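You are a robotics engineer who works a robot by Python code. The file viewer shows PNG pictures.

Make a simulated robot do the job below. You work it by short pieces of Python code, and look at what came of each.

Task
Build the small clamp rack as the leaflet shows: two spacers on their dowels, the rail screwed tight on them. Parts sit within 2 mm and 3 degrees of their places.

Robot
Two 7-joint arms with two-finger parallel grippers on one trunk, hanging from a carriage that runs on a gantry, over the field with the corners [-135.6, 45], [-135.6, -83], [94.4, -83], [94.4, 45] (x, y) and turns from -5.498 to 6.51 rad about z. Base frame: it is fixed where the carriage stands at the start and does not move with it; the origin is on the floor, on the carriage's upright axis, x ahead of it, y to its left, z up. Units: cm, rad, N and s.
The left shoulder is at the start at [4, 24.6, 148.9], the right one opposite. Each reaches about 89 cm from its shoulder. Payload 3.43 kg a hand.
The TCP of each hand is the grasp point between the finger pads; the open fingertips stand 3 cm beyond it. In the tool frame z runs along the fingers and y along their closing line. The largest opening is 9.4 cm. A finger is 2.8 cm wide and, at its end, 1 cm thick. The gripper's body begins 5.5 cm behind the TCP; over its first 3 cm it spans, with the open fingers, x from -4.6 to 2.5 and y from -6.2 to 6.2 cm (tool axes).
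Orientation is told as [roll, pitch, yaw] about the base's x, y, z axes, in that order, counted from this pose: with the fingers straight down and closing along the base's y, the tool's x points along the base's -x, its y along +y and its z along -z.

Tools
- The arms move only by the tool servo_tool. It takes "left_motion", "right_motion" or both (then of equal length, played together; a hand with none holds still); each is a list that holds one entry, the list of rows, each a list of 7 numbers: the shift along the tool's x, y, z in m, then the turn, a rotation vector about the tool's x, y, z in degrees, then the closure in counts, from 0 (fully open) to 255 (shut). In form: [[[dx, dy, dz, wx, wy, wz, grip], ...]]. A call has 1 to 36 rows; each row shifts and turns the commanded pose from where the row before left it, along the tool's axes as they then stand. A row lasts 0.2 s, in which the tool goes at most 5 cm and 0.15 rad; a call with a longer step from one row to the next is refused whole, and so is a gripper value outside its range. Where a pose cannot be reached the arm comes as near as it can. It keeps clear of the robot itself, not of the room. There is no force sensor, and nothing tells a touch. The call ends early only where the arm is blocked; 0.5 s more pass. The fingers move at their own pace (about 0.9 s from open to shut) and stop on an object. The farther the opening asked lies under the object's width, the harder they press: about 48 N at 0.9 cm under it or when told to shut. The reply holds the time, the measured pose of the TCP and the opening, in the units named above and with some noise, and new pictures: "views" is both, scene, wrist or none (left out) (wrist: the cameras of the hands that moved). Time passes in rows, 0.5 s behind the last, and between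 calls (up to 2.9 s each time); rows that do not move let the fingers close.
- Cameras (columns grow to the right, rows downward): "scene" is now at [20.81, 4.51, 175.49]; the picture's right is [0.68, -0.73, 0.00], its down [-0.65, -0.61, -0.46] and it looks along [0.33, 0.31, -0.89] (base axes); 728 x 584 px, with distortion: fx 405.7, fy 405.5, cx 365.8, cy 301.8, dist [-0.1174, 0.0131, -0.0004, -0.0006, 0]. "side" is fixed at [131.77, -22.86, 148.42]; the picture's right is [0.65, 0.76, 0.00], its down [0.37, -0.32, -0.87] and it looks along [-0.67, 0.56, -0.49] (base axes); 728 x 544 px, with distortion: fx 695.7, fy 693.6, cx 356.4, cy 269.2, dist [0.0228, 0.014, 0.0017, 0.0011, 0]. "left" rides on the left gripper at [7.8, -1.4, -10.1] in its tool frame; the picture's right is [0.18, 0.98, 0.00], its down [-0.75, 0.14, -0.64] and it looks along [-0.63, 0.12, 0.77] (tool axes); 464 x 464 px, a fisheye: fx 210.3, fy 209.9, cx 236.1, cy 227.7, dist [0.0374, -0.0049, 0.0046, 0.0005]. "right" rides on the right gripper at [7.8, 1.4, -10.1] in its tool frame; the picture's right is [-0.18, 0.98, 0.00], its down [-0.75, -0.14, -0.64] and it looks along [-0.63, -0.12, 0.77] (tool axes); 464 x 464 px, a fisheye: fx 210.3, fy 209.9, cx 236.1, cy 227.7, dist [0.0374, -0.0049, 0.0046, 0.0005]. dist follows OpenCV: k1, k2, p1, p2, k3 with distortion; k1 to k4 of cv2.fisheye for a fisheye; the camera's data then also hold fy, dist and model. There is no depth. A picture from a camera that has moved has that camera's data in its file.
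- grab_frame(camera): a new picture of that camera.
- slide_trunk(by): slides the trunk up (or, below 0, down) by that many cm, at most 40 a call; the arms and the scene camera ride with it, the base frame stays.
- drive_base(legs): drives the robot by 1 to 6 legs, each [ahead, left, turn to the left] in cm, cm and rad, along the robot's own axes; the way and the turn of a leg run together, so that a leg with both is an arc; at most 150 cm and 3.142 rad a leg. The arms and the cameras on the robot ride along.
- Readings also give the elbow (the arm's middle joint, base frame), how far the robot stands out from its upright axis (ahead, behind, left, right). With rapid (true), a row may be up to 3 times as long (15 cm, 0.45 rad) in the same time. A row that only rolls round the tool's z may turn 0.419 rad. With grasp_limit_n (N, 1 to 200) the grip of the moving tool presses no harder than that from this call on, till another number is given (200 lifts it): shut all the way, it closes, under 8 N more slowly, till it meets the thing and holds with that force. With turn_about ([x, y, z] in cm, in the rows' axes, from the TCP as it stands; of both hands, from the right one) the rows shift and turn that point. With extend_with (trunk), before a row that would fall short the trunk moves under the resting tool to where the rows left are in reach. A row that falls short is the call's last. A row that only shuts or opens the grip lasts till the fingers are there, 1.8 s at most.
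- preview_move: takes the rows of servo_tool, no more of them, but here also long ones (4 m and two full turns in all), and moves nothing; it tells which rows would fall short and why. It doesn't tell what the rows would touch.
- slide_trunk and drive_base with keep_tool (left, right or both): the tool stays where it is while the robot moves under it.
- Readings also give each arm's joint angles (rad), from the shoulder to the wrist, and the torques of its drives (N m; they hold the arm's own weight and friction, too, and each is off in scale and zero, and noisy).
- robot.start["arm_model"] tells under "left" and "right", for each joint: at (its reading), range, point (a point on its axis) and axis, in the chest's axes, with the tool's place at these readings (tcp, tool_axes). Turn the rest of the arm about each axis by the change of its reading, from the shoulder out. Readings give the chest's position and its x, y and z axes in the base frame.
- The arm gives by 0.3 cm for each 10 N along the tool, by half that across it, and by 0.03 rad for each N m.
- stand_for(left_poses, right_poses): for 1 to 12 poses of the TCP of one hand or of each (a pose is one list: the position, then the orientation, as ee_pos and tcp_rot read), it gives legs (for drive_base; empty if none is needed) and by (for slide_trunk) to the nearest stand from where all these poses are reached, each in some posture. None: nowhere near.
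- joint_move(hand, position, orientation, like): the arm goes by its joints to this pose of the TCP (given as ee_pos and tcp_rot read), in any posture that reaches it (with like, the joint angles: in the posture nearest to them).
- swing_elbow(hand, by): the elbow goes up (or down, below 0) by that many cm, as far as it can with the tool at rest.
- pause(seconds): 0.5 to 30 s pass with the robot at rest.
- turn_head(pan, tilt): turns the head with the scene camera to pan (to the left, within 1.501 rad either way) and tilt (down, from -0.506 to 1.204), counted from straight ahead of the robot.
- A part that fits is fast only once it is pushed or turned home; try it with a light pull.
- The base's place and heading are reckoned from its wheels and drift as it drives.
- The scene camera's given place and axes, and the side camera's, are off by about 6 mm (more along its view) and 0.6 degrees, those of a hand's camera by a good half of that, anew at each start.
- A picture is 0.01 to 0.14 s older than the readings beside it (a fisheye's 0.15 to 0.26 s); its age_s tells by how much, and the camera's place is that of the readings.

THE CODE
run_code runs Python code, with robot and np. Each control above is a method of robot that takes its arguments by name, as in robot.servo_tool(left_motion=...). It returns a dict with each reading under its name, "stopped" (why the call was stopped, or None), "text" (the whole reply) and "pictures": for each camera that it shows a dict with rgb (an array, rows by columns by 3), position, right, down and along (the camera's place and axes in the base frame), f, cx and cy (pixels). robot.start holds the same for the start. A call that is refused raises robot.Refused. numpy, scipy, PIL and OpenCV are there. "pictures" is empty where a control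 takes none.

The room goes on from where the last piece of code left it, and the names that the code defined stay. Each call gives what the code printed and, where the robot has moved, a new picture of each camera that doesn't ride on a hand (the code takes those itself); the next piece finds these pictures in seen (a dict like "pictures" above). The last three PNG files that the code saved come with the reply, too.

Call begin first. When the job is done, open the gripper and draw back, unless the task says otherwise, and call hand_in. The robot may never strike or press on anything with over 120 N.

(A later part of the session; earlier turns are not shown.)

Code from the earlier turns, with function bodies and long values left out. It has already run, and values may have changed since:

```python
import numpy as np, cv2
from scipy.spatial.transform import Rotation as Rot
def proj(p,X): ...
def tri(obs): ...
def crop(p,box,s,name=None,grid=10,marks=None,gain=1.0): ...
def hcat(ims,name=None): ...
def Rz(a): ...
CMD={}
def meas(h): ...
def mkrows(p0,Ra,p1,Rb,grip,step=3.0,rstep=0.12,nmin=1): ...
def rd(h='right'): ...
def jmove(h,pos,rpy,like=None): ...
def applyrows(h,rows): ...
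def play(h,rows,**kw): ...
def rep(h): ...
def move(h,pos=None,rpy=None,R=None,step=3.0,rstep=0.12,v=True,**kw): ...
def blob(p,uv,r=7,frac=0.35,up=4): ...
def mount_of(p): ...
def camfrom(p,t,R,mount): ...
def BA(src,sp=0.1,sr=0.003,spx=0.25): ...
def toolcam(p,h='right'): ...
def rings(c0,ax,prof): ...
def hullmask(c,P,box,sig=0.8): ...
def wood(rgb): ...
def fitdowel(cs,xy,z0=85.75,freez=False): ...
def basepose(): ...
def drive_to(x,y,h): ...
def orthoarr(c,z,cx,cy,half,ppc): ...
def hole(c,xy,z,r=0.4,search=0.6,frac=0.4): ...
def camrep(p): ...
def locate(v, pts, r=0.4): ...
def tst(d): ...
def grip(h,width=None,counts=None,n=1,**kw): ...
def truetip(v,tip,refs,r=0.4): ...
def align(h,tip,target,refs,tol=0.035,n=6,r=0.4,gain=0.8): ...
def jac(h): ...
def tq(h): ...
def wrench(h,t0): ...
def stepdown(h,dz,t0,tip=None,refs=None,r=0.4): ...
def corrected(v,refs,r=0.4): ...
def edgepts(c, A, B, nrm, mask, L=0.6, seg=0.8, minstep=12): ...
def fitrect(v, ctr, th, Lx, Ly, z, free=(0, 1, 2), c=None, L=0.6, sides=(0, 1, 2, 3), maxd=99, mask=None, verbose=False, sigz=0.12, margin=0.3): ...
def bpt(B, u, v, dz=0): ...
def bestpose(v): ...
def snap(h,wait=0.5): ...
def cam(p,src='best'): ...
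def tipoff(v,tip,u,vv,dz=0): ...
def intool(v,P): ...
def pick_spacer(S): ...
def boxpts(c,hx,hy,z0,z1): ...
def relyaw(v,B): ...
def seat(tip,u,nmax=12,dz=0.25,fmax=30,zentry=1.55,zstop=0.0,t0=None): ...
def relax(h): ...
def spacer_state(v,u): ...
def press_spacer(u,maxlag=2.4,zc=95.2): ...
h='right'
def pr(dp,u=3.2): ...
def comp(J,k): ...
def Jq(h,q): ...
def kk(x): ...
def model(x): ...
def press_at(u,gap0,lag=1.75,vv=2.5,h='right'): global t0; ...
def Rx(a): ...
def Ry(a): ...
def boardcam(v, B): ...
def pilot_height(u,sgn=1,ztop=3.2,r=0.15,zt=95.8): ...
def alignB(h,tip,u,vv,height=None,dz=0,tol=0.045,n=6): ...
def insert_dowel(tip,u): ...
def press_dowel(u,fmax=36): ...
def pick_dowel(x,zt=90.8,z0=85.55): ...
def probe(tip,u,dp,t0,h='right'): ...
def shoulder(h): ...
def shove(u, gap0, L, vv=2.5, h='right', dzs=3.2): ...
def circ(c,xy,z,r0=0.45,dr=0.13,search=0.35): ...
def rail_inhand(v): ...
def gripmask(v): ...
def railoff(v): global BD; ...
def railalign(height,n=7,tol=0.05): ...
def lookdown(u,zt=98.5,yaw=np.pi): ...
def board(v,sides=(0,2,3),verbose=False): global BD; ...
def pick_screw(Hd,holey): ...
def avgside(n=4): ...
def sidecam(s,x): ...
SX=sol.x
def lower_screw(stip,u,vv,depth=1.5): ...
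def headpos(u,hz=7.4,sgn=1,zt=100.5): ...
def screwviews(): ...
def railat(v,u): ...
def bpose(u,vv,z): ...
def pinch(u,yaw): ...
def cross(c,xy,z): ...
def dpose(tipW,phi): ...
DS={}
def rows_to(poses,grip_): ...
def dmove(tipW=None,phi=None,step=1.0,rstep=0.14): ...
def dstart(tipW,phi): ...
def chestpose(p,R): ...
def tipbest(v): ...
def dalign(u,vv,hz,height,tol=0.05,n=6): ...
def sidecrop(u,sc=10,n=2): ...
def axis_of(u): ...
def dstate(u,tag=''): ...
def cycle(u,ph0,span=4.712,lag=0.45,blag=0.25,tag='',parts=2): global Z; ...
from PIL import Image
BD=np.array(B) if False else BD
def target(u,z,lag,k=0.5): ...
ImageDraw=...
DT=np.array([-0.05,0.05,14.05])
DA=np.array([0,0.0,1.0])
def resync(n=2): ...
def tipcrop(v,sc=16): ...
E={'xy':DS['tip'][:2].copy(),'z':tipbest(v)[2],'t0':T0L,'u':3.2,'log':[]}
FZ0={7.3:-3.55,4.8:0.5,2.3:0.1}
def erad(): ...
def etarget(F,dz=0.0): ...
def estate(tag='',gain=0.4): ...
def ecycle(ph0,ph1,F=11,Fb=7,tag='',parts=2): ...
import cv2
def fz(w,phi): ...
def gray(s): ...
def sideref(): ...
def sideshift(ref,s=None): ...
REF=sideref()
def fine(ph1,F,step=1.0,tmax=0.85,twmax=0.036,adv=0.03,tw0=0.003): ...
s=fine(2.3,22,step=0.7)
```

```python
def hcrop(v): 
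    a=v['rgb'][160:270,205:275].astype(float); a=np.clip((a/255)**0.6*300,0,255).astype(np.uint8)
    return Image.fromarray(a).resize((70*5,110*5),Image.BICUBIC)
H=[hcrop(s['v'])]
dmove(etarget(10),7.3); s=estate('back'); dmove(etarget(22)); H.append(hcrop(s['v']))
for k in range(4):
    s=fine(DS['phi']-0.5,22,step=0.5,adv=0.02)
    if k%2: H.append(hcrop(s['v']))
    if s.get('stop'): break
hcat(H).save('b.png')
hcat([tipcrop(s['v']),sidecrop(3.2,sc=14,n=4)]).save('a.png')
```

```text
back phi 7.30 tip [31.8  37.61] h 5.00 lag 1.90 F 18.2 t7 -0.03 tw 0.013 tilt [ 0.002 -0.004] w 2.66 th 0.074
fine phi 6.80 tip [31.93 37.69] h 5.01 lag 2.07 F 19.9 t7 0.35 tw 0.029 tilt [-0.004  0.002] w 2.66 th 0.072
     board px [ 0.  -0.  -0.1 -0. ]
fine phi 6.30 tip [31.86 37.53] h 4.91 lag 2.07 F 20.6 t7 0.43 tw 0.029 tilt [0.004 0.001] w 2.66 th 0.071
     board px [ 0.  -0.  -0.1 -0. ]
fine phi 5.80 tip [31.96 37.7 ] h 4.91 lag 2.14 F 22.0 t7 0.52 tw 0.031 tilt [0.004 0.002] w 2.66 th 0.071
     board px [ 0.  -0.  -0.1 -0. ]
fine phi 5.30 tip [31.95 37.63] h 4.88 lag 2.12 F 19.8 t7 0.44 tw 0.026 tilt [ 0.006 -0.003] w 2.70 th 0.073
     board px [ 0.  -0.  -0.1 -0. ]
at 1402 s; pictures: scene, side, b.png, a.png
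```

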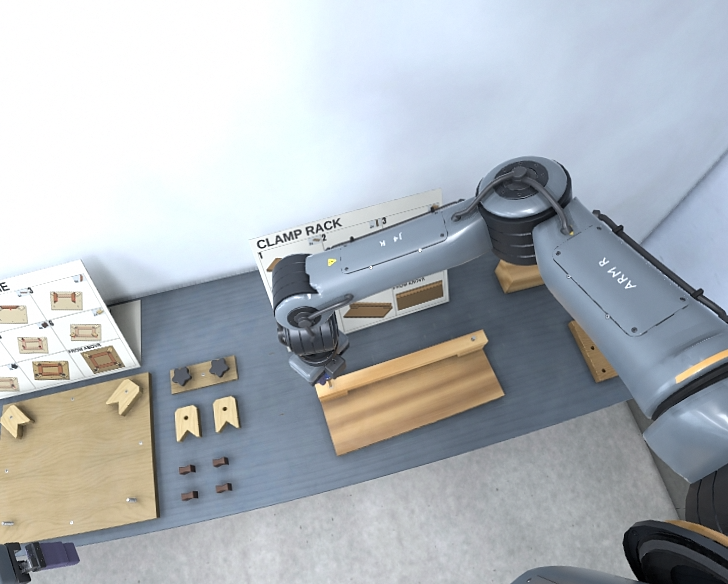

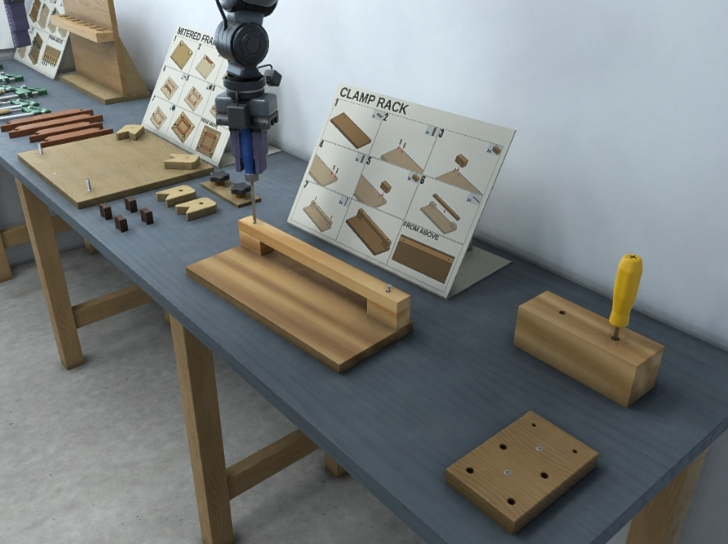

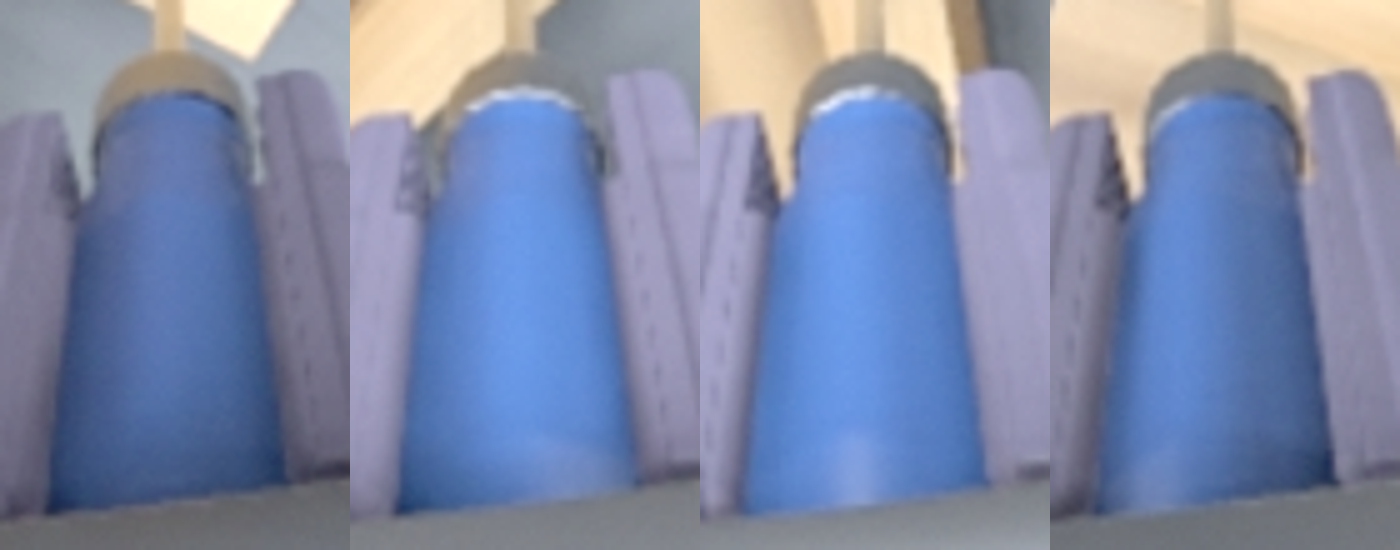

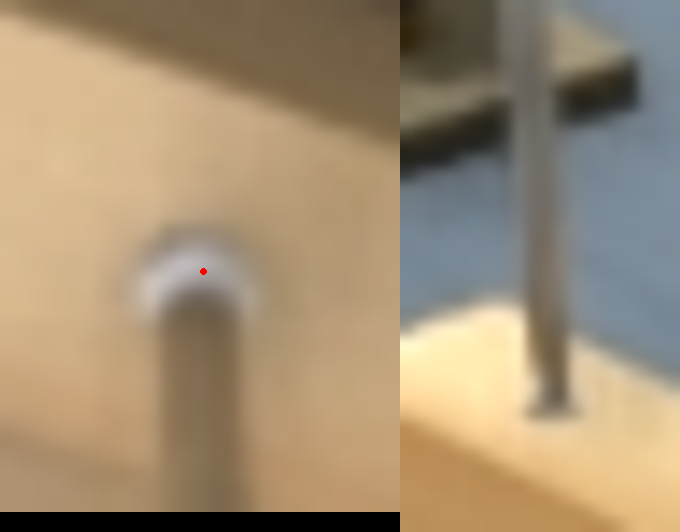

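```python
s=fine(2.3,22,step=0.5,adv=0.02,tw0=0.01)
hcat([tipcrop(s['v']),sidecrop(3.2,sc=14,n=4)]).save('a.png')
```

```text
fine phi 4.80 tip [31.92 37.6 ] h 4.84 lag 2.18 F 22.4 t7 0.43 tw 0.028 tilt [ 0.001 -0.003] w 2.67 th 0.067
     board px [ 0.  -0.  -0.1 -0. ]
fine phi 4.30 tip [32.   37.53] h 4.78 lag 2.12 F 20.6 t7 0.51 tw 0.030 tilt [ 0.    -0.009] w 2.67 th 0.070
     board px [ 0.  -0.  -0.1 -0. ]
fine phi 3.80 tip [31.99 37.56] h 4.90 lag 2.31 F 22.9 t7 0.54 tw 0.033 tilt [-0.001 -0.003] w 2.67 th 0.071
     board px [ 0.  -0.  -0.1 -0. ]
fine phi 3.30 tip [31.93 37.53] h 4.86 lag 2.24 F 22.6 t7 1.04 tw 0.039 tilt [-0.003 -0.   ] w 2.67 th 0.074
     board px [-0.  -0.  -0.1 -0. ]
stop
at 1409 s; pictures: scene, side, a.png
```

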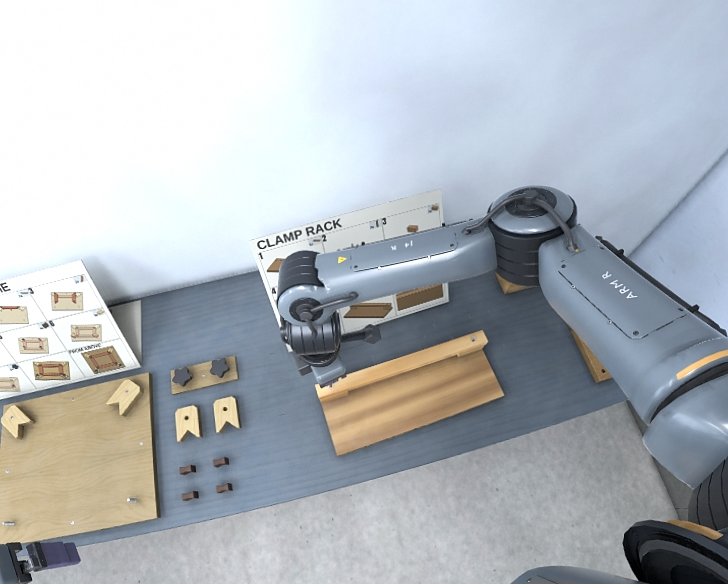

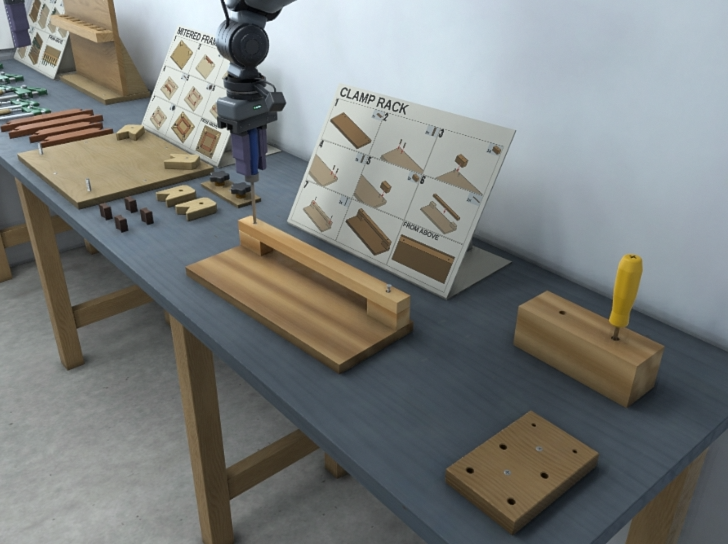

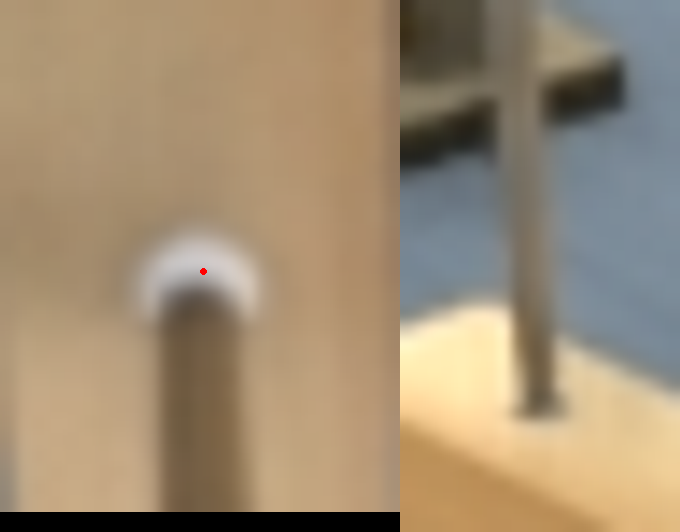

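```python
s=estate('hold'); 
for k in range(4):
    dmove(etarget(28),DS['phi']-0.08,rstep=0.04); s=estate('snug'); sh=sideshift(REF); print('     board px',sh)
    if s['t7']>1.3 or np.abs(sh).max()>1.5: break
hcat([tipcrop(s['v']),sidecrop(3.2,sc=14,n=4)]).save('a.png')
```

```text
hold phi 3.30 tip [31.89 37.54] h 4.80 lag 2.17 F 21.1 t7 0.81 tw 0.034 tilt [-0.005  0.   ] w 2.67 th 0.071
snug phi 3.22 tip [31.88 37.59] h 4.85 lag 2.51 F 26.4 t7 1.04 tw 0.041 tilt [-0.002  0.   ] w 2.67 th 0.072
     board px [-0.   0.  -0.1 -0. ]
snug phi 3.14 tip [31.85 37.55] h 4.84 lag 2.57 F 26.7 t7 1.04 tw 0.051 tilt [-0.003  0.005] w 2.67 th 0.073
     board px [ 0.  -0.  -0.1 -0. ]
snug phi 3.06 tip [31.82 37.61] h 4.87 lag 2.66 F 29.7 t7 1.00 tw 0.041 tilt [0.002 0.001] w 2.67 th 0.075
     board px [ 0.  -0.  -0.1 -0. ]
snug phi 2.98 tip [31.84 37.57] h 4.87 lag 2.58 F 27.8 t7 0.94 tw 0.047 tilt [-0.003  0.004] w 2.67 th 0.072
     board px [ 0.  -0.  -0.1 -0. ]
at 1416 s; pictures: scene, side, a.png
```

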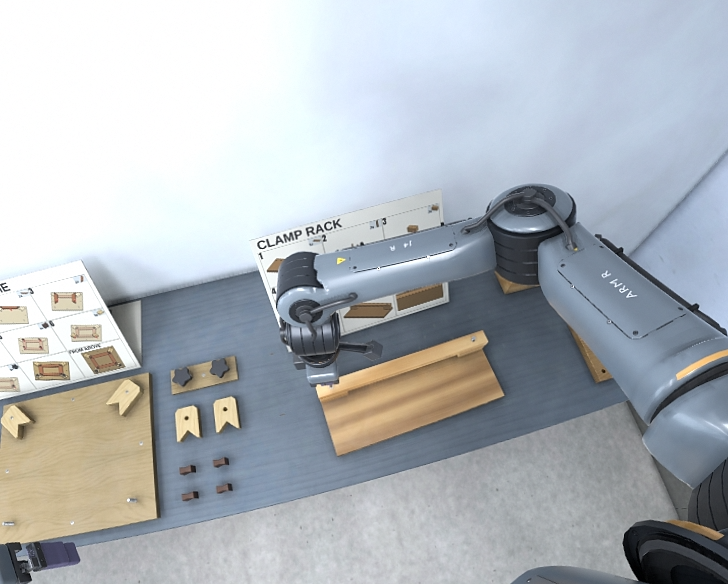

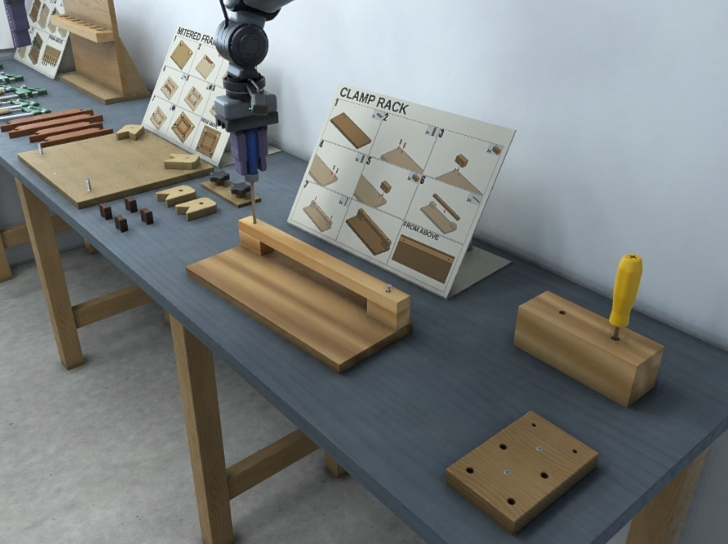

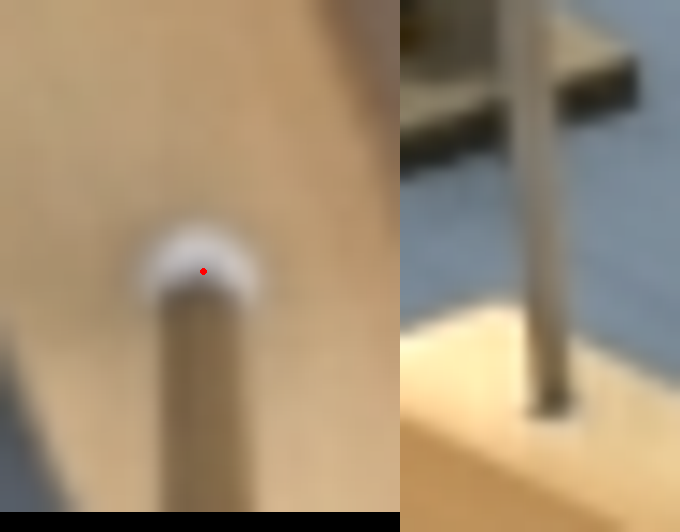

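```python
dmove(etarget(15),DS['phi']+0.15,rstep=0.05); s=estate('relax')
dmove(etarget(4)); s=estate('unload')
dmove(etarget(0)+[0,0,0.6],step=0.3); dmove(DS['tip']+[0,0,2.5]); resync()
v=snap(h); B=board(v); print(B,tipoff(v,DT,3.2,2.5,0)[0],sideshift(REF))
m=proj(cam(v),bpt(B,3.2,2.5,5.2))[0]
c=crop(v['rgb'],(m[0]-30,m[1]-25,m[0]+30,m[1]+35),10,grid=0)
hcat([c,sidecrop(3.2,sc=14,n=6)]).save('a.png')
```

```text
relax phi 3.13 tip [31.83 37.6 ] h 4.83 lag 2.01 F 15.2 t7 -0.04 tw 0.012 tilt [0.001 0.   ] w 2.71 th 0.070
unload phi 3.13 tip [31.83 37.61] h 4.81 lag 1.51 F 4.9 t7 0.03 tw 0.014 tilt [-0.    -0.004] w 2.71 th 0.072
resync [-0.237  0.111  1.392] [-0.002  0.001  0.01 ]
[49.015 33.328  0.073 87.34  40.04  16.04 ] [-0.02  -0.021  7.985] [ 0.  -0.  -0.1 -0. ]
at 1422 s; pictures: scene, side, a.png
```

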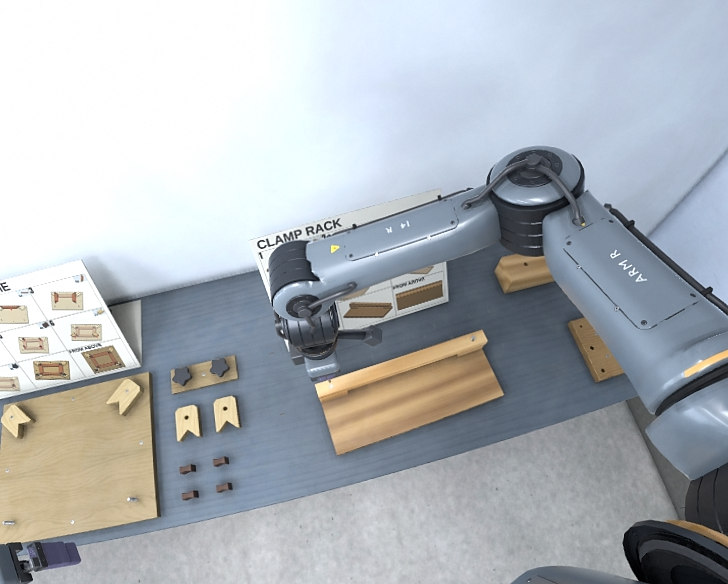

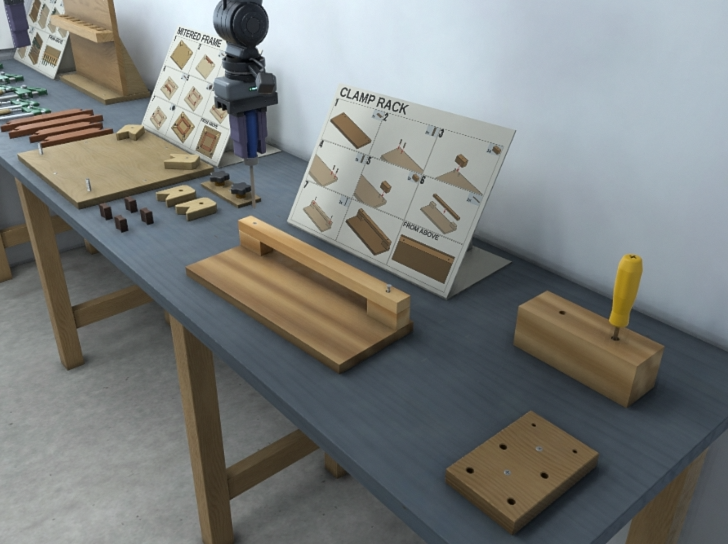

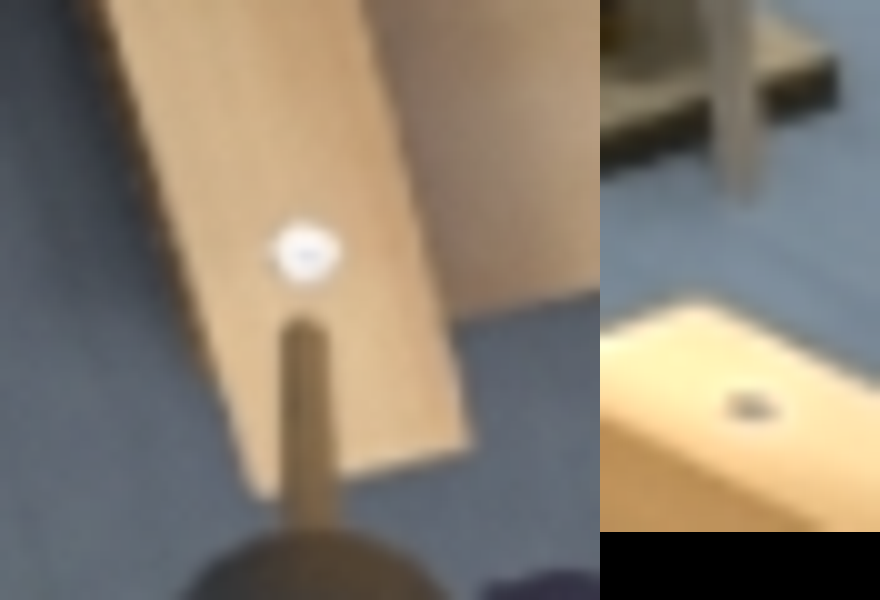

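```python
dmove(DS['tip']+[0,0,4.0]); dmove(None,4.7)
PR=bpt(BD,36.8,2.5); print(PR)
dmove(np.r_[65.5,40.2,99.3],step=2.0)
dmove(np.r_[65.5,40.2,96.6]); resync(); dmove(np.r_[65.5,40.2,96.6],6.53)
def meastip(phs):
    ims=[];TM=[]
    for ph in phs:
        dmove(None,ph); v=snap(h,1.0); s=avgside(4); cs=sidecam(s,SX); T=tipbest(v); m=proj(cs,T)[0]
        TM.append(dict(v=v,s=s,T=T,m=m,ph=ph,tq=np.mean([v['tq']]+[snap(h)['tq'] for i in range(2)],0)))
        x0,y0=int(round(m[0]))-10,int(round(m[1]))-16
        im=Image.fromarray(s['rgb'][y0:y0+26,x0:x0+21]).resize((21*16,26*16),Image.BICUBIC)
        d=ImageDraw.Draw(im); px=((m[0]-x0+0.5)*16,(m[1]-y0+0.5)*16); d.ellipse([px[0]-3,px[1]-3,px[0]+3,px[1]+3],fill=(255,0,0))
        ims.append(im); print(ph,T,m,v['q'],T-DS['tip'])
    return TM,ims
TM,ims=meastip((6.53,4.96,3.39,1.82))
hcat(ims).save('a.png'); hcat([tipcrop(t['v']) for t in TM]).save('b.png')
```

```text
[65.351 40.05  87.34 ]
resync [ 0.13   0.442 -0.079] [-0.     0.     0.004]
6.53 [65.474 40.075 96.641] [389.333 267.898] [ 1.627  1.297 -2.159  1.948 -1.065 -0.178 -2.445] [-0.026 -0.125  0.041]
4.96 [65.234 40.184 96.743] [388.805 266.489] [ 1.511  1.307 -2.025  1.932 -1.093 -0.187 -0.901] [-0.266 -0.016  0.143]
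3.39 [65.508 40.27  96.806] [390.47  266.628] [ 1.456  1.318 -1.96   1.927 -1.103 -0.197  0.656] [0.008 0.07  0.206]
1.82 [65.421 40.051 96.775] [389.001 267.044] [ 1.405  1.33  -1.888  1.936 -1.133 -0.201  2.231] [-0.079 -0.149  0.175]
at 1451 s; pictures: scene, side, a.png, b.png
```

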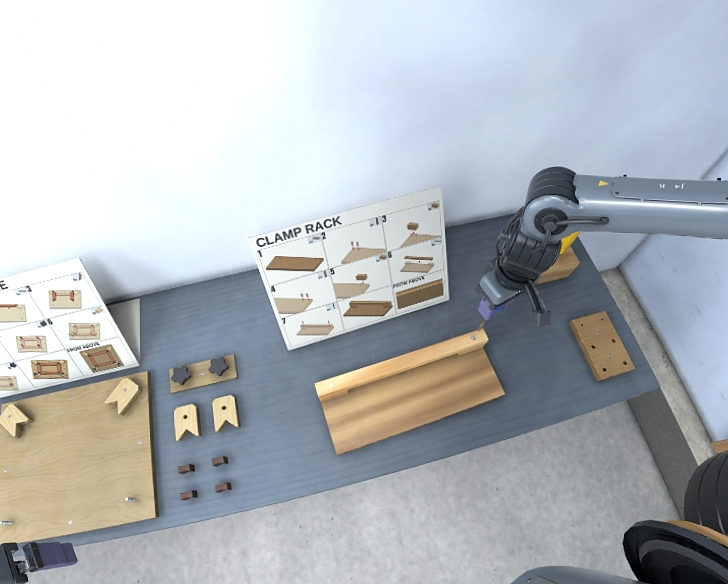

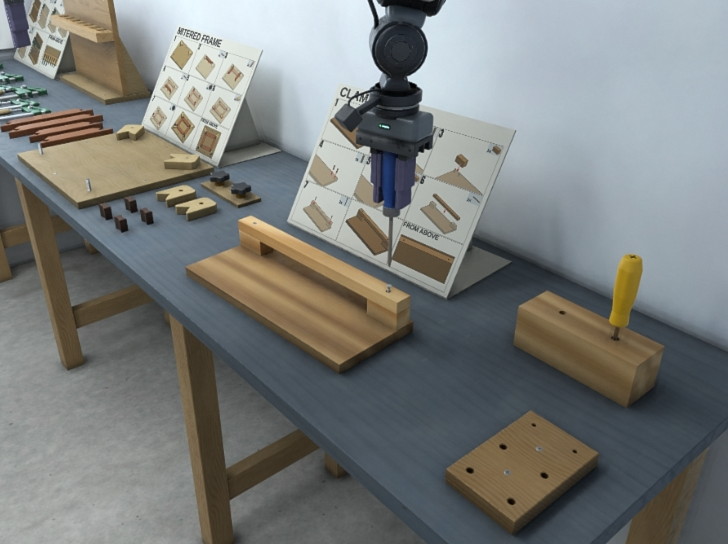

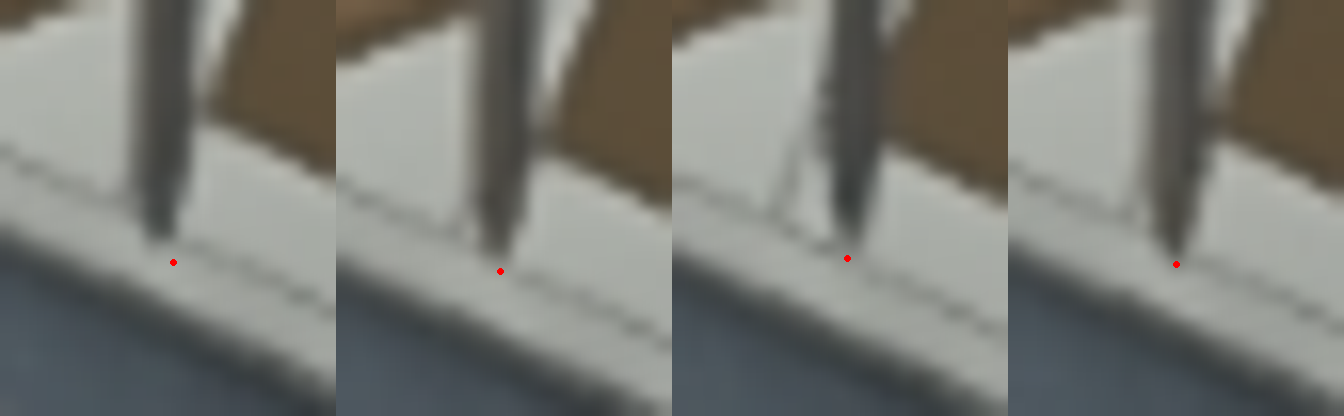

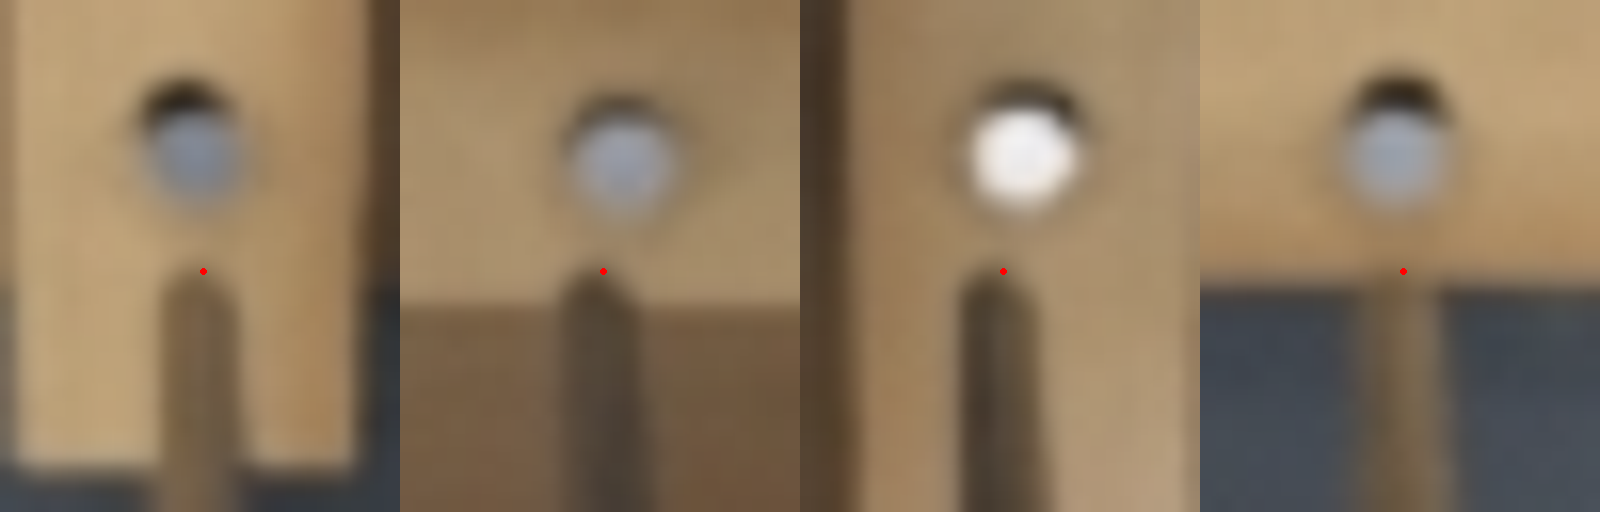

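```python
DT=np.array([-0.05,0.02,13.96]); DS['tip']=CMD[h][0]+CMD[h][1]@DT
resync(); dmove(np.r_[65.45,40.15,94.3])
T0R=None; base={}
for rep in range(2):
    for ph in (6.53,4.18,1.82):
        dmove(None,ph); v=snap(h)
        if T0R is None or (rep==0 and ph==1.82): T0R=np.mean([snap(h)['tq'] for i in range(3)],0)
        ws=[]
        for i in range(2): snap(h); ws.append(wrench(h,T0R))
        print(rep,ph,np.round(np.mean(ws,0),2),v['q'],np.round(tipbest(v)-DS['tip'],2),np.round(v['tq'][6]-0.32,2),np.round(Rot.from_matrix(v['best'][1]@v['cmd'][1].T).as_rotvec(),3))
        base[ph]=np.mean(ws,0)[2]
print(base)
resync()
v,d=dalign(36.8,2.5,6.15,0.3)
hcat([tipcrop(v),sidecrop(36.8,sc=14,n=4)]).save('a.png')
```

```text
resync [-0.067 -0.122  0.176] [-0.001  0.001  0.003]
0 6.53 [-0.33 -0.21  0.12  0.01 -0.08 -0.01] [ 1.529  1.264 -2.129  1.887 -1.002 -0.187 -2.475] [-0.    0.11 -0.1 ] 0.02 [-0.001 -0.     0.002]
0 4.18 [ 3.06 -3.16  3.05  0.84  0.79  0.02] [ 1.374  1.29  -1.932  1.881 -1.056 -0.213 -0.154] [-0.06  0.03  0.05] -0.03 [-0.     0.     0.004]
0 1.82 [ 0.26 -0.54  0.31  0.16  0.09 -0.  ] [ 1.218  1.302 -1.754  1.874 -1.093 -0.241  2.18 ] [0.15 0.13 0.03] -0.03 [-0.001 -0.002  0.015]
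1 6.53 [-5.2   3.94 -4.45 -1.01 -1.38  0.02] [ 1.463  1.271 -2.058  1.881 -1.014 -0.202 -2.491] [0.02 0.08 0.03] 0.02 [-0.    -0.002  0.012]
1 4.18 [-2.07  1.46 -1.37 -0.36 -0.59  0.01] [ 1.321  1.29  -1.88   1.871 -1.061 -0.222 -0.168] [ 0.13  0.03 -0.07] -0.01 [-0.    -0.002  0.012]
1 1.82 [ 0.53 -0.71  0.16  0.18  0.13 -0.02] [ 1.213  1.3   -1.745  1.874 -1.098 -0.241  2.178] [-0.01  0.04 -0.11] -0.04 [-0.    -0.002  0.016]
{6.53: np.float64(-4.450162645423779), 4.18: np.float64(-1.3710163773626942), 1.82: np.float64(0.15809434160805583)}
resync [-0.04   0.048 -0.11 ] [-0.    -0.002  0.017]
  off [0.01  0.071 0.705]
  off [-0.007  0.091  0.317]
  off [-0.006  0.063  0.322]
  off [-0.003  0.062  0.322]
  off [-0.049 -0.022  0.317]
  off [-0.039 -0.019  0.318]
at 1501 s; pictures: scene, side, a.png
```

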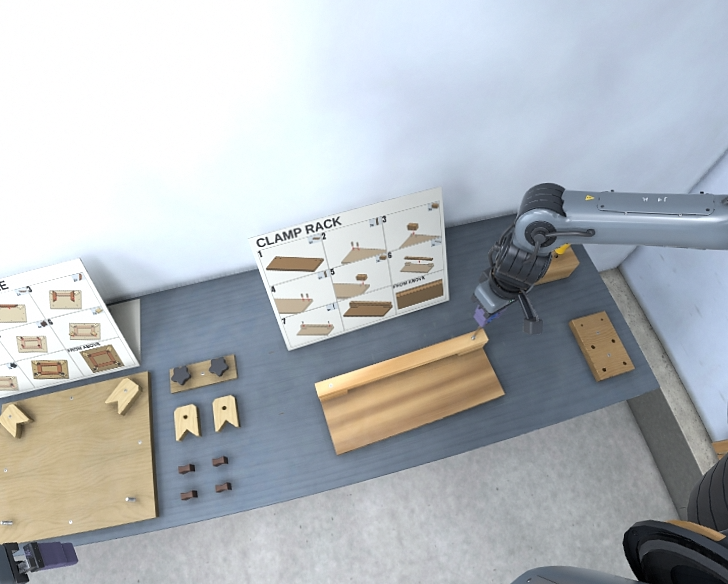

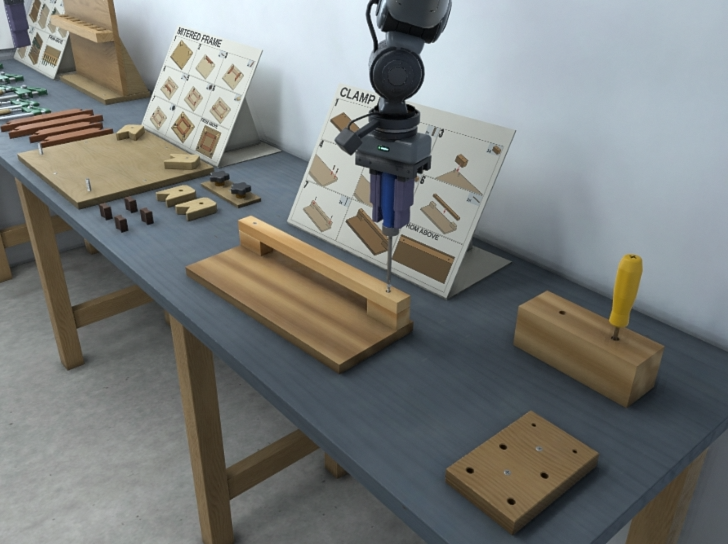

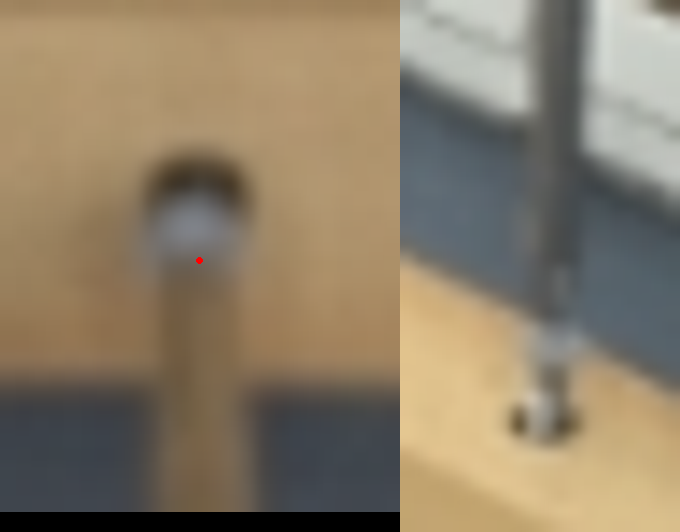

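```python
CMD[h]=(CMD[h][0],Rz(0.016)@CMD[h][1]); DS['phi']+=0.016
FZ0={6.53:-4.45,4.18:-1.4,1.82:0.2}
for i in range(8):
    dmove(DS['tip']-[0,0,0.15]); v=snap(h); d,B=tipoff(v,DT,36.8,2.5,0); w=wrench(h,T0R); T=tipbest(v)
    print(i,d,'lag %.2f'%(T[2]-DS['tip'][2]),np.round(w,2),np.round((v['best'][1]@DA)[:2],3))
    if fz(w,DS['phi'])>4: break
LOGL=E['log']
E={'xy':DS['tip'][:2].copy(),'t0':T0R,'log':[]}; E['xy']=E['xy']+0.3*0.2*erad()[:2]
s=estate('start'); dmove(etarget(9)); s=estate('press')
i1=tipcrop(s['v'])
REF=sideref()
for i in range(3):
    s=ecycle(6.53,1.82,F=15,Fb=10,tag='R%d'%(i+10)); print(sideshift(REF))
hcat([i1,tipcrop(s['v']),sidecrop(36.8,sc=14,n=4)]).save('a.png')
```

```text
0 [ 0.005 -0.044  6.402] lag 0.11 [-0.45  0.03 -0.15  0.02 -0.1  -0.02] [0.001 0.   ]
1 [ 0.028 -0.052  6.227] lag 0.08 [-0.09 -0.88  1.17  0.21 -0.02  0.  ] [0.001 0.   ]
2 [-0.033  0.026  6.061] lag 0.07 [ 1.81 -1.85  0.43  0.31  0.11  0.  ] [-0.001  0.001]
3 [-0.031  0.033  5.971] lag 0.13 [ 2.2  -3.2   0.45  0.27  0.22 -0.05] [-0.002  0.003]
4 [-0.037  0.024  5.954] lag 0.26 [ 2.47 -2.01 -1.96  0.37  0.13 -0.05] [-0.002  0.001]
5 [-0.024 -0.     5.851] lag 0.31 [ 1.11  0.68 -6.25 -0.04 -0.11 -0.12] [-0.001 -0.001]
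start phi 1.84 tip [65.51 40.19] h 5.85 lag 0.31 F 7.5 t7 0.18 tw 0.003 tilt [-0.001 -0.001] w 2.65 th 0.071
press phi 1.84 tip [65.49 40.18] h 5.85 lag 0.37 F 8.3 t7 0.08 tw 0.003 tilt [-0. -0.] w 2.65 th 0.071
R10 back phi 6.53 tip [65.59 40.12] h 5.89 lag 0.48 F 13.1 t7 -0.01 tw -0.001 tilt [-0.001 -0.001] w 2.65 th 0.073
R10 fwd  phi 4.18 tip [65.47 39.97] h 5.82 lag 0.57 F 10.4 t7 0.24 tw 0.009 tilt [-0.    -0.004] w 2.65 th 0.070
R10 fwd  phi 1.82 tip [65.43 40.23] h 5.78 lag 0.80 F 17.3 t7 0.35 tw 0.002 tilt [-0.    -0.001] w 2.64 th 0.070
[-0.   0.1  0.  -0. ]
R11 back phi 6.53 tip [65.46 40.18] h 5.80 lag 0.51 F 7.4 t7 0.00 tw -0.002 tilt [0.001 0.001] w 2.65 th 0.074
R11 fwd  phi 4.18 tip [65.39 39.97] h 5.78 lag 0.89 F 12.1 t7 0.34 tw 0.008 tilt [-0.006 -0.002] w 2.64 th 0.070
R11 fwd  phi 1.82 tip [65.5  40.14] h 5.74 lag 1.06 F 16.5 t7 0.27 tw 0.008 tilt [-0.     0.005] w 2.65 th 0.074
[-0.  0.  0. -0.]
R12 back phi 6.53 tip [65.48 40.08] h 5.68 lag 0.73 F 8.1 t7 0.00 tw -0.002 tilt [-0.002 -0.001] w 2.65 th 0.073
R12 fwd  phi 4.18 tip [65.42 40.08] h 5.65 lag 1.07 F 15.0 t7 0.38 tw 0.003 tilt [-0.002 -0.002] w 2.65 th 0.067
R12 fwd  phi 1.82 tip [65.37 40.16] h 5.62 lag 1.12 F 12.4 t7 0.48 tw 0.008 tilt [-0.004  0.003] w 2.65 th 0.074
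[-0.  0.  0. -0.]
at 1558 s; pictures: scene, side, a.png
```

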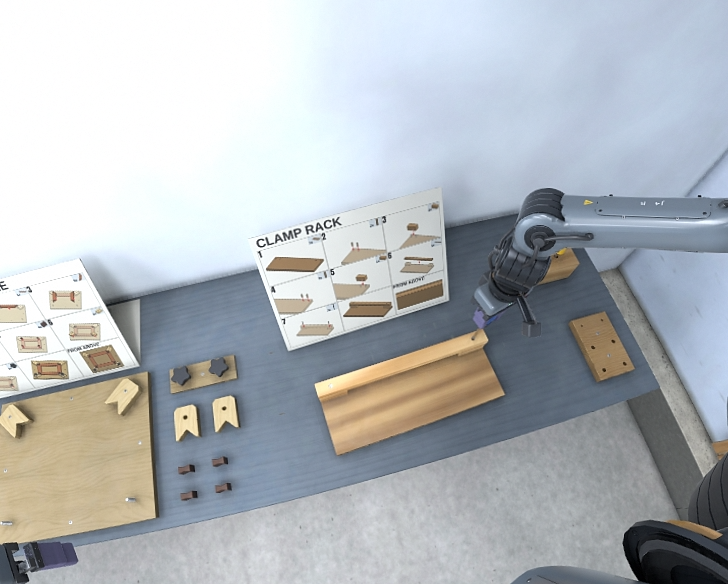

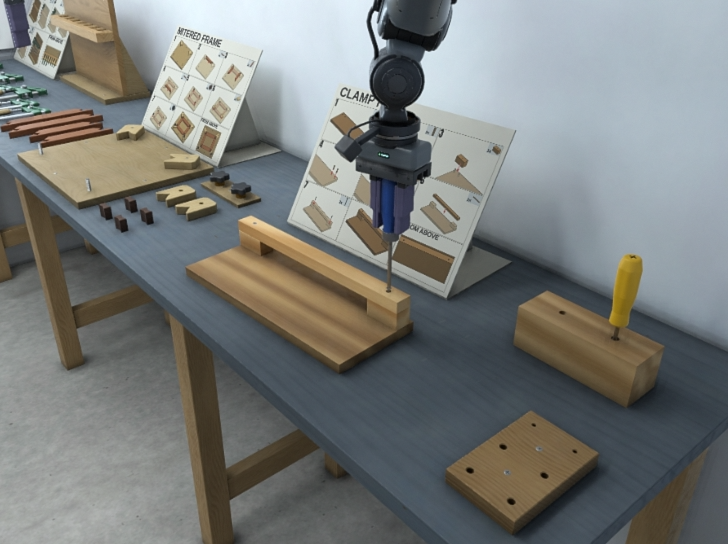

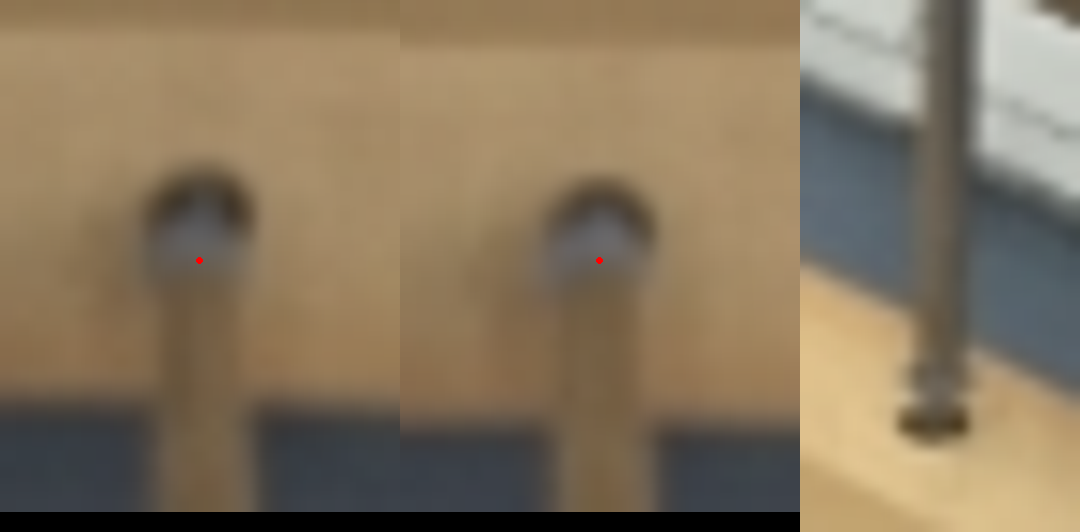

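```python
for i in range(2):
    s=ecycle(6.53,1.82,F=21,Fb=11,tag='R%d'%(i+13),parts=3); print(sideshift(REF))
hcat([tipcrop(s['v']),sidecrop(36.8,sc=14,n=4)]).save('a.png')
```

```text
R13 back phi 6.53 tip [65.56 40.1 ] h 5.52 lag 0.96 F 14.7 t7 -0.03 tw -0.001 tilt [ 0.001 -0.003] w 2.65 th 0.073
R13 fwd  phi 4.96 tip [65.51 40.06] h 5.47 lag 1.22 F 19.3 t7 0.47 tw 0.009 tilt [ 0.003 -0.006] w 2.65 th 0.065
R13 fwd  phi 3.39 tip [65.44 40.04] h 5.47 lag 1.35 F 20.7 t7 0.38 tw 0.010 tilt [-0.002 -0.002] w 2.65 th 0.074
R13 fwd  phi 1.82 tip [65.4  40.11] h 5.41 lag 1.35 F 22.0 t7 0.33 tw 0.003 tilt [-0.001 -0.001] w 2.65 th 0.069
[ 0.  0.  0. -0.]
R14 back phi 6.53 tip [65.54 40.14] h 5.47 lag 0.95 F 13.2 t7 -0.01 tw -0.007 tilt [ 0.003 -0.003] w 2.65 th 0.071
R14 fwd  phi 4.96 tip [65.46 40.04] h 5.36 lag 1.23 F 21.3 t7 0.36 tw 0.011 tilt [-0.001 -0.004] w 2.65 th 0.071
R14 fwd  phi 3.39 tip [65.44 40.12] h 5.32 lag 1.23 F 20.3 t7 0.41 tw 0.009 tilt [-0.002 -0.003] w 2.65 th 0.073
R14 fwd  phi 1.82 tip [65.43 40.06] h 5.31 lag 1.30 F 22.9 t7 0.43 tw 0.004 tilt [-0. -0.] w 2.65 th 0.067
[ 0.  0.  0. -0.]
at 1594 s; pictures: scene, side, a.png
```

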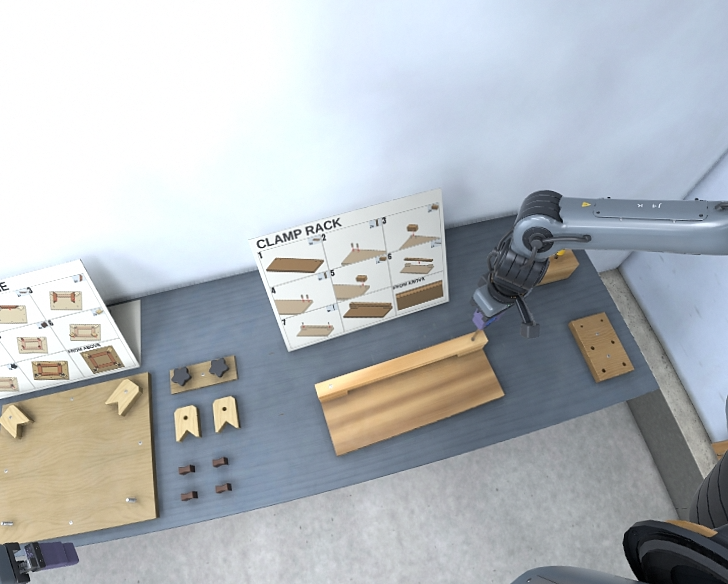

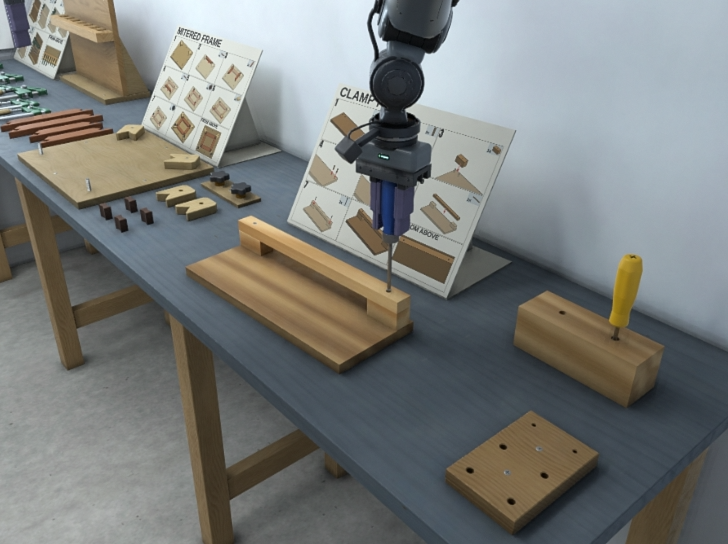

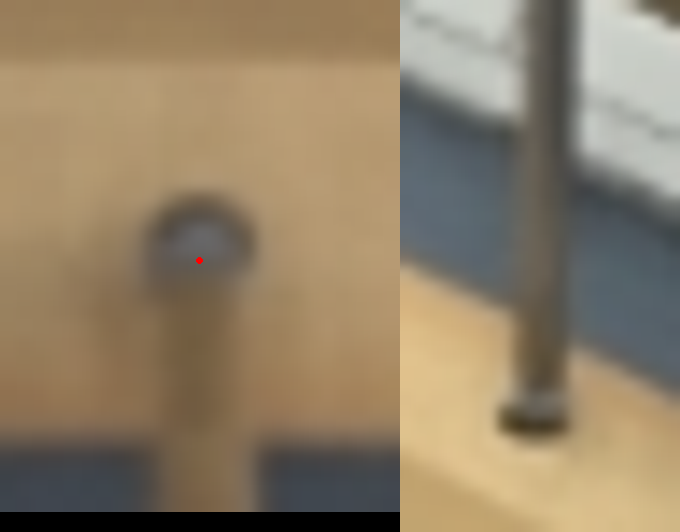

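```python
for i in range(2):
    dmove(etarget(11),6.53); s=estate('back'); tw0=s['tw']; dmove(etarget(22))
    s=fine(1.82,22,step=0.79,adv=0.028,tmax=0.75,tw0=tw0,twmax=0.03)
    if s.get('stop'): break
hcat([tipcrop(s['v']),sidecrop(36.8,sc=14,n=4)]).save('a.png')
```

```text
back phi 6.53 tip [65.48 40.15] h 5.31 lag 0.80 F 13.1 t7 0.01 tw -0.002 tilt [-0.002 -0.002] w 2.65 th 0.074
fine phi 5.74 tip [65.46 40.02] h 5.34 lag 1.23 F 22.0 t7 0.40 tw 0.013 tilt [-0.002 -0.005] w 2.65 th 0.072
     board px [ 0.   0.   0.1 -0. ]
fine phi 4.95 tip [65.52 40.05] h 5.25 lag 1.16 F 22.3 t7 0.34 tw 0.011 tilt [ 0.002 -0.006] w 2.65 th 0.063
     board px [ 0.   0.   0.1 -0. ]
fine phi 4.16 tip [65.45 40.04] h 5.29 lag 1.21 F 22.0 t7 0.39 tw 0.014 tilt [-0.001 -0.004] w 2.65 th 0.071
     board px [ 0.1 -0.   0.1 -0. ]
fine phi 3.37 tip [65.41 40.14] h 5.29 lag 1.22 F 18.2 t7 0.40 tw 0.010 tilt [-0.002 -0.003] w 2.65 th 0.073
     board px [ 0.  -0.   0.1 -0. ]
fine phi 2.58 tip [65.4  40.03] h 5.32 lag 1.44 F 22.8 t7 0.45 tw 0.008 tilt [-0.001  0.001] w 2.65 th 0.074
     board px [ 0.  -0.   0.1 -0. ]
fine phi 1.82 tip [65.36 40.12] h 5.11 lag 1.22 F 19.8 t7 0.58 tw 0.009 tilt [-0.003  0.004] w 2.65 th 0.072
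     board px [ 0.1 -0.   0.1 -0. ]
back phi 6.53 tip [65.51 40.11] h 5.18 lag 0.92 F 14.8 t7 -0.03 tw -0.007 tilt [-0.002 -0.004] w 2.65 th 0.073
fine phi 5.74 tip [65.49 40.11] h 5.19 lag 1.26 F 20.4 t7 0.49 tw 0.015 tilt [ 0.002 -0.001] w 2.65 th 0.072
     board px [ 0.1 -0.   0.1 -0. ]
fine phi 4.95 tip [65.5 40. ] h 5.11 lag 1.27 F 21.7 t7 0.38 tw 0.012 tilt [-0.002 -0.004] w 2.65 th 0.069
     board px [ 0.   0.   0.1 -0. ]
fine phi 4.16 tip [65.48 40.07] h 5.09 lag 1.28 F 20.5 t7 0.48 tw 0.011 tilt [ 0.003 -0.001] w 2.65 th 0.070
     board px [ 0.1 -0.   0.1 -0. ]
fine phi 3.37 tip [65.39 40.04] h 5.11 lag 1.38 F 22.5 t7 0.52 tw 0.010 tilt [-0.001 -0.002] w 2.65 th 0.072
     board px [ 0.1 -0.   0.1 -0. ]
fine phi 2.58 tip [65.4  40.16] h 5.06 lag 1.34 F 22.9 t7 0.41 tw 0.012 tilt [0.    0.001] w 2.65 th 0.072
     board px [ 0.1 -0.   0.1 -0. ]
fine phi 1.82 tip [65.39 40.06] h 5.03 lag 1.29 F 19.0 t7 0.41 tw 0.009 tilt [-0.002  0.003] w 2.65 th 0.073
     board px [ 0.1 -0.   0.1 -0. ]
at 1640 s; pictures: scene, side, a.png
```

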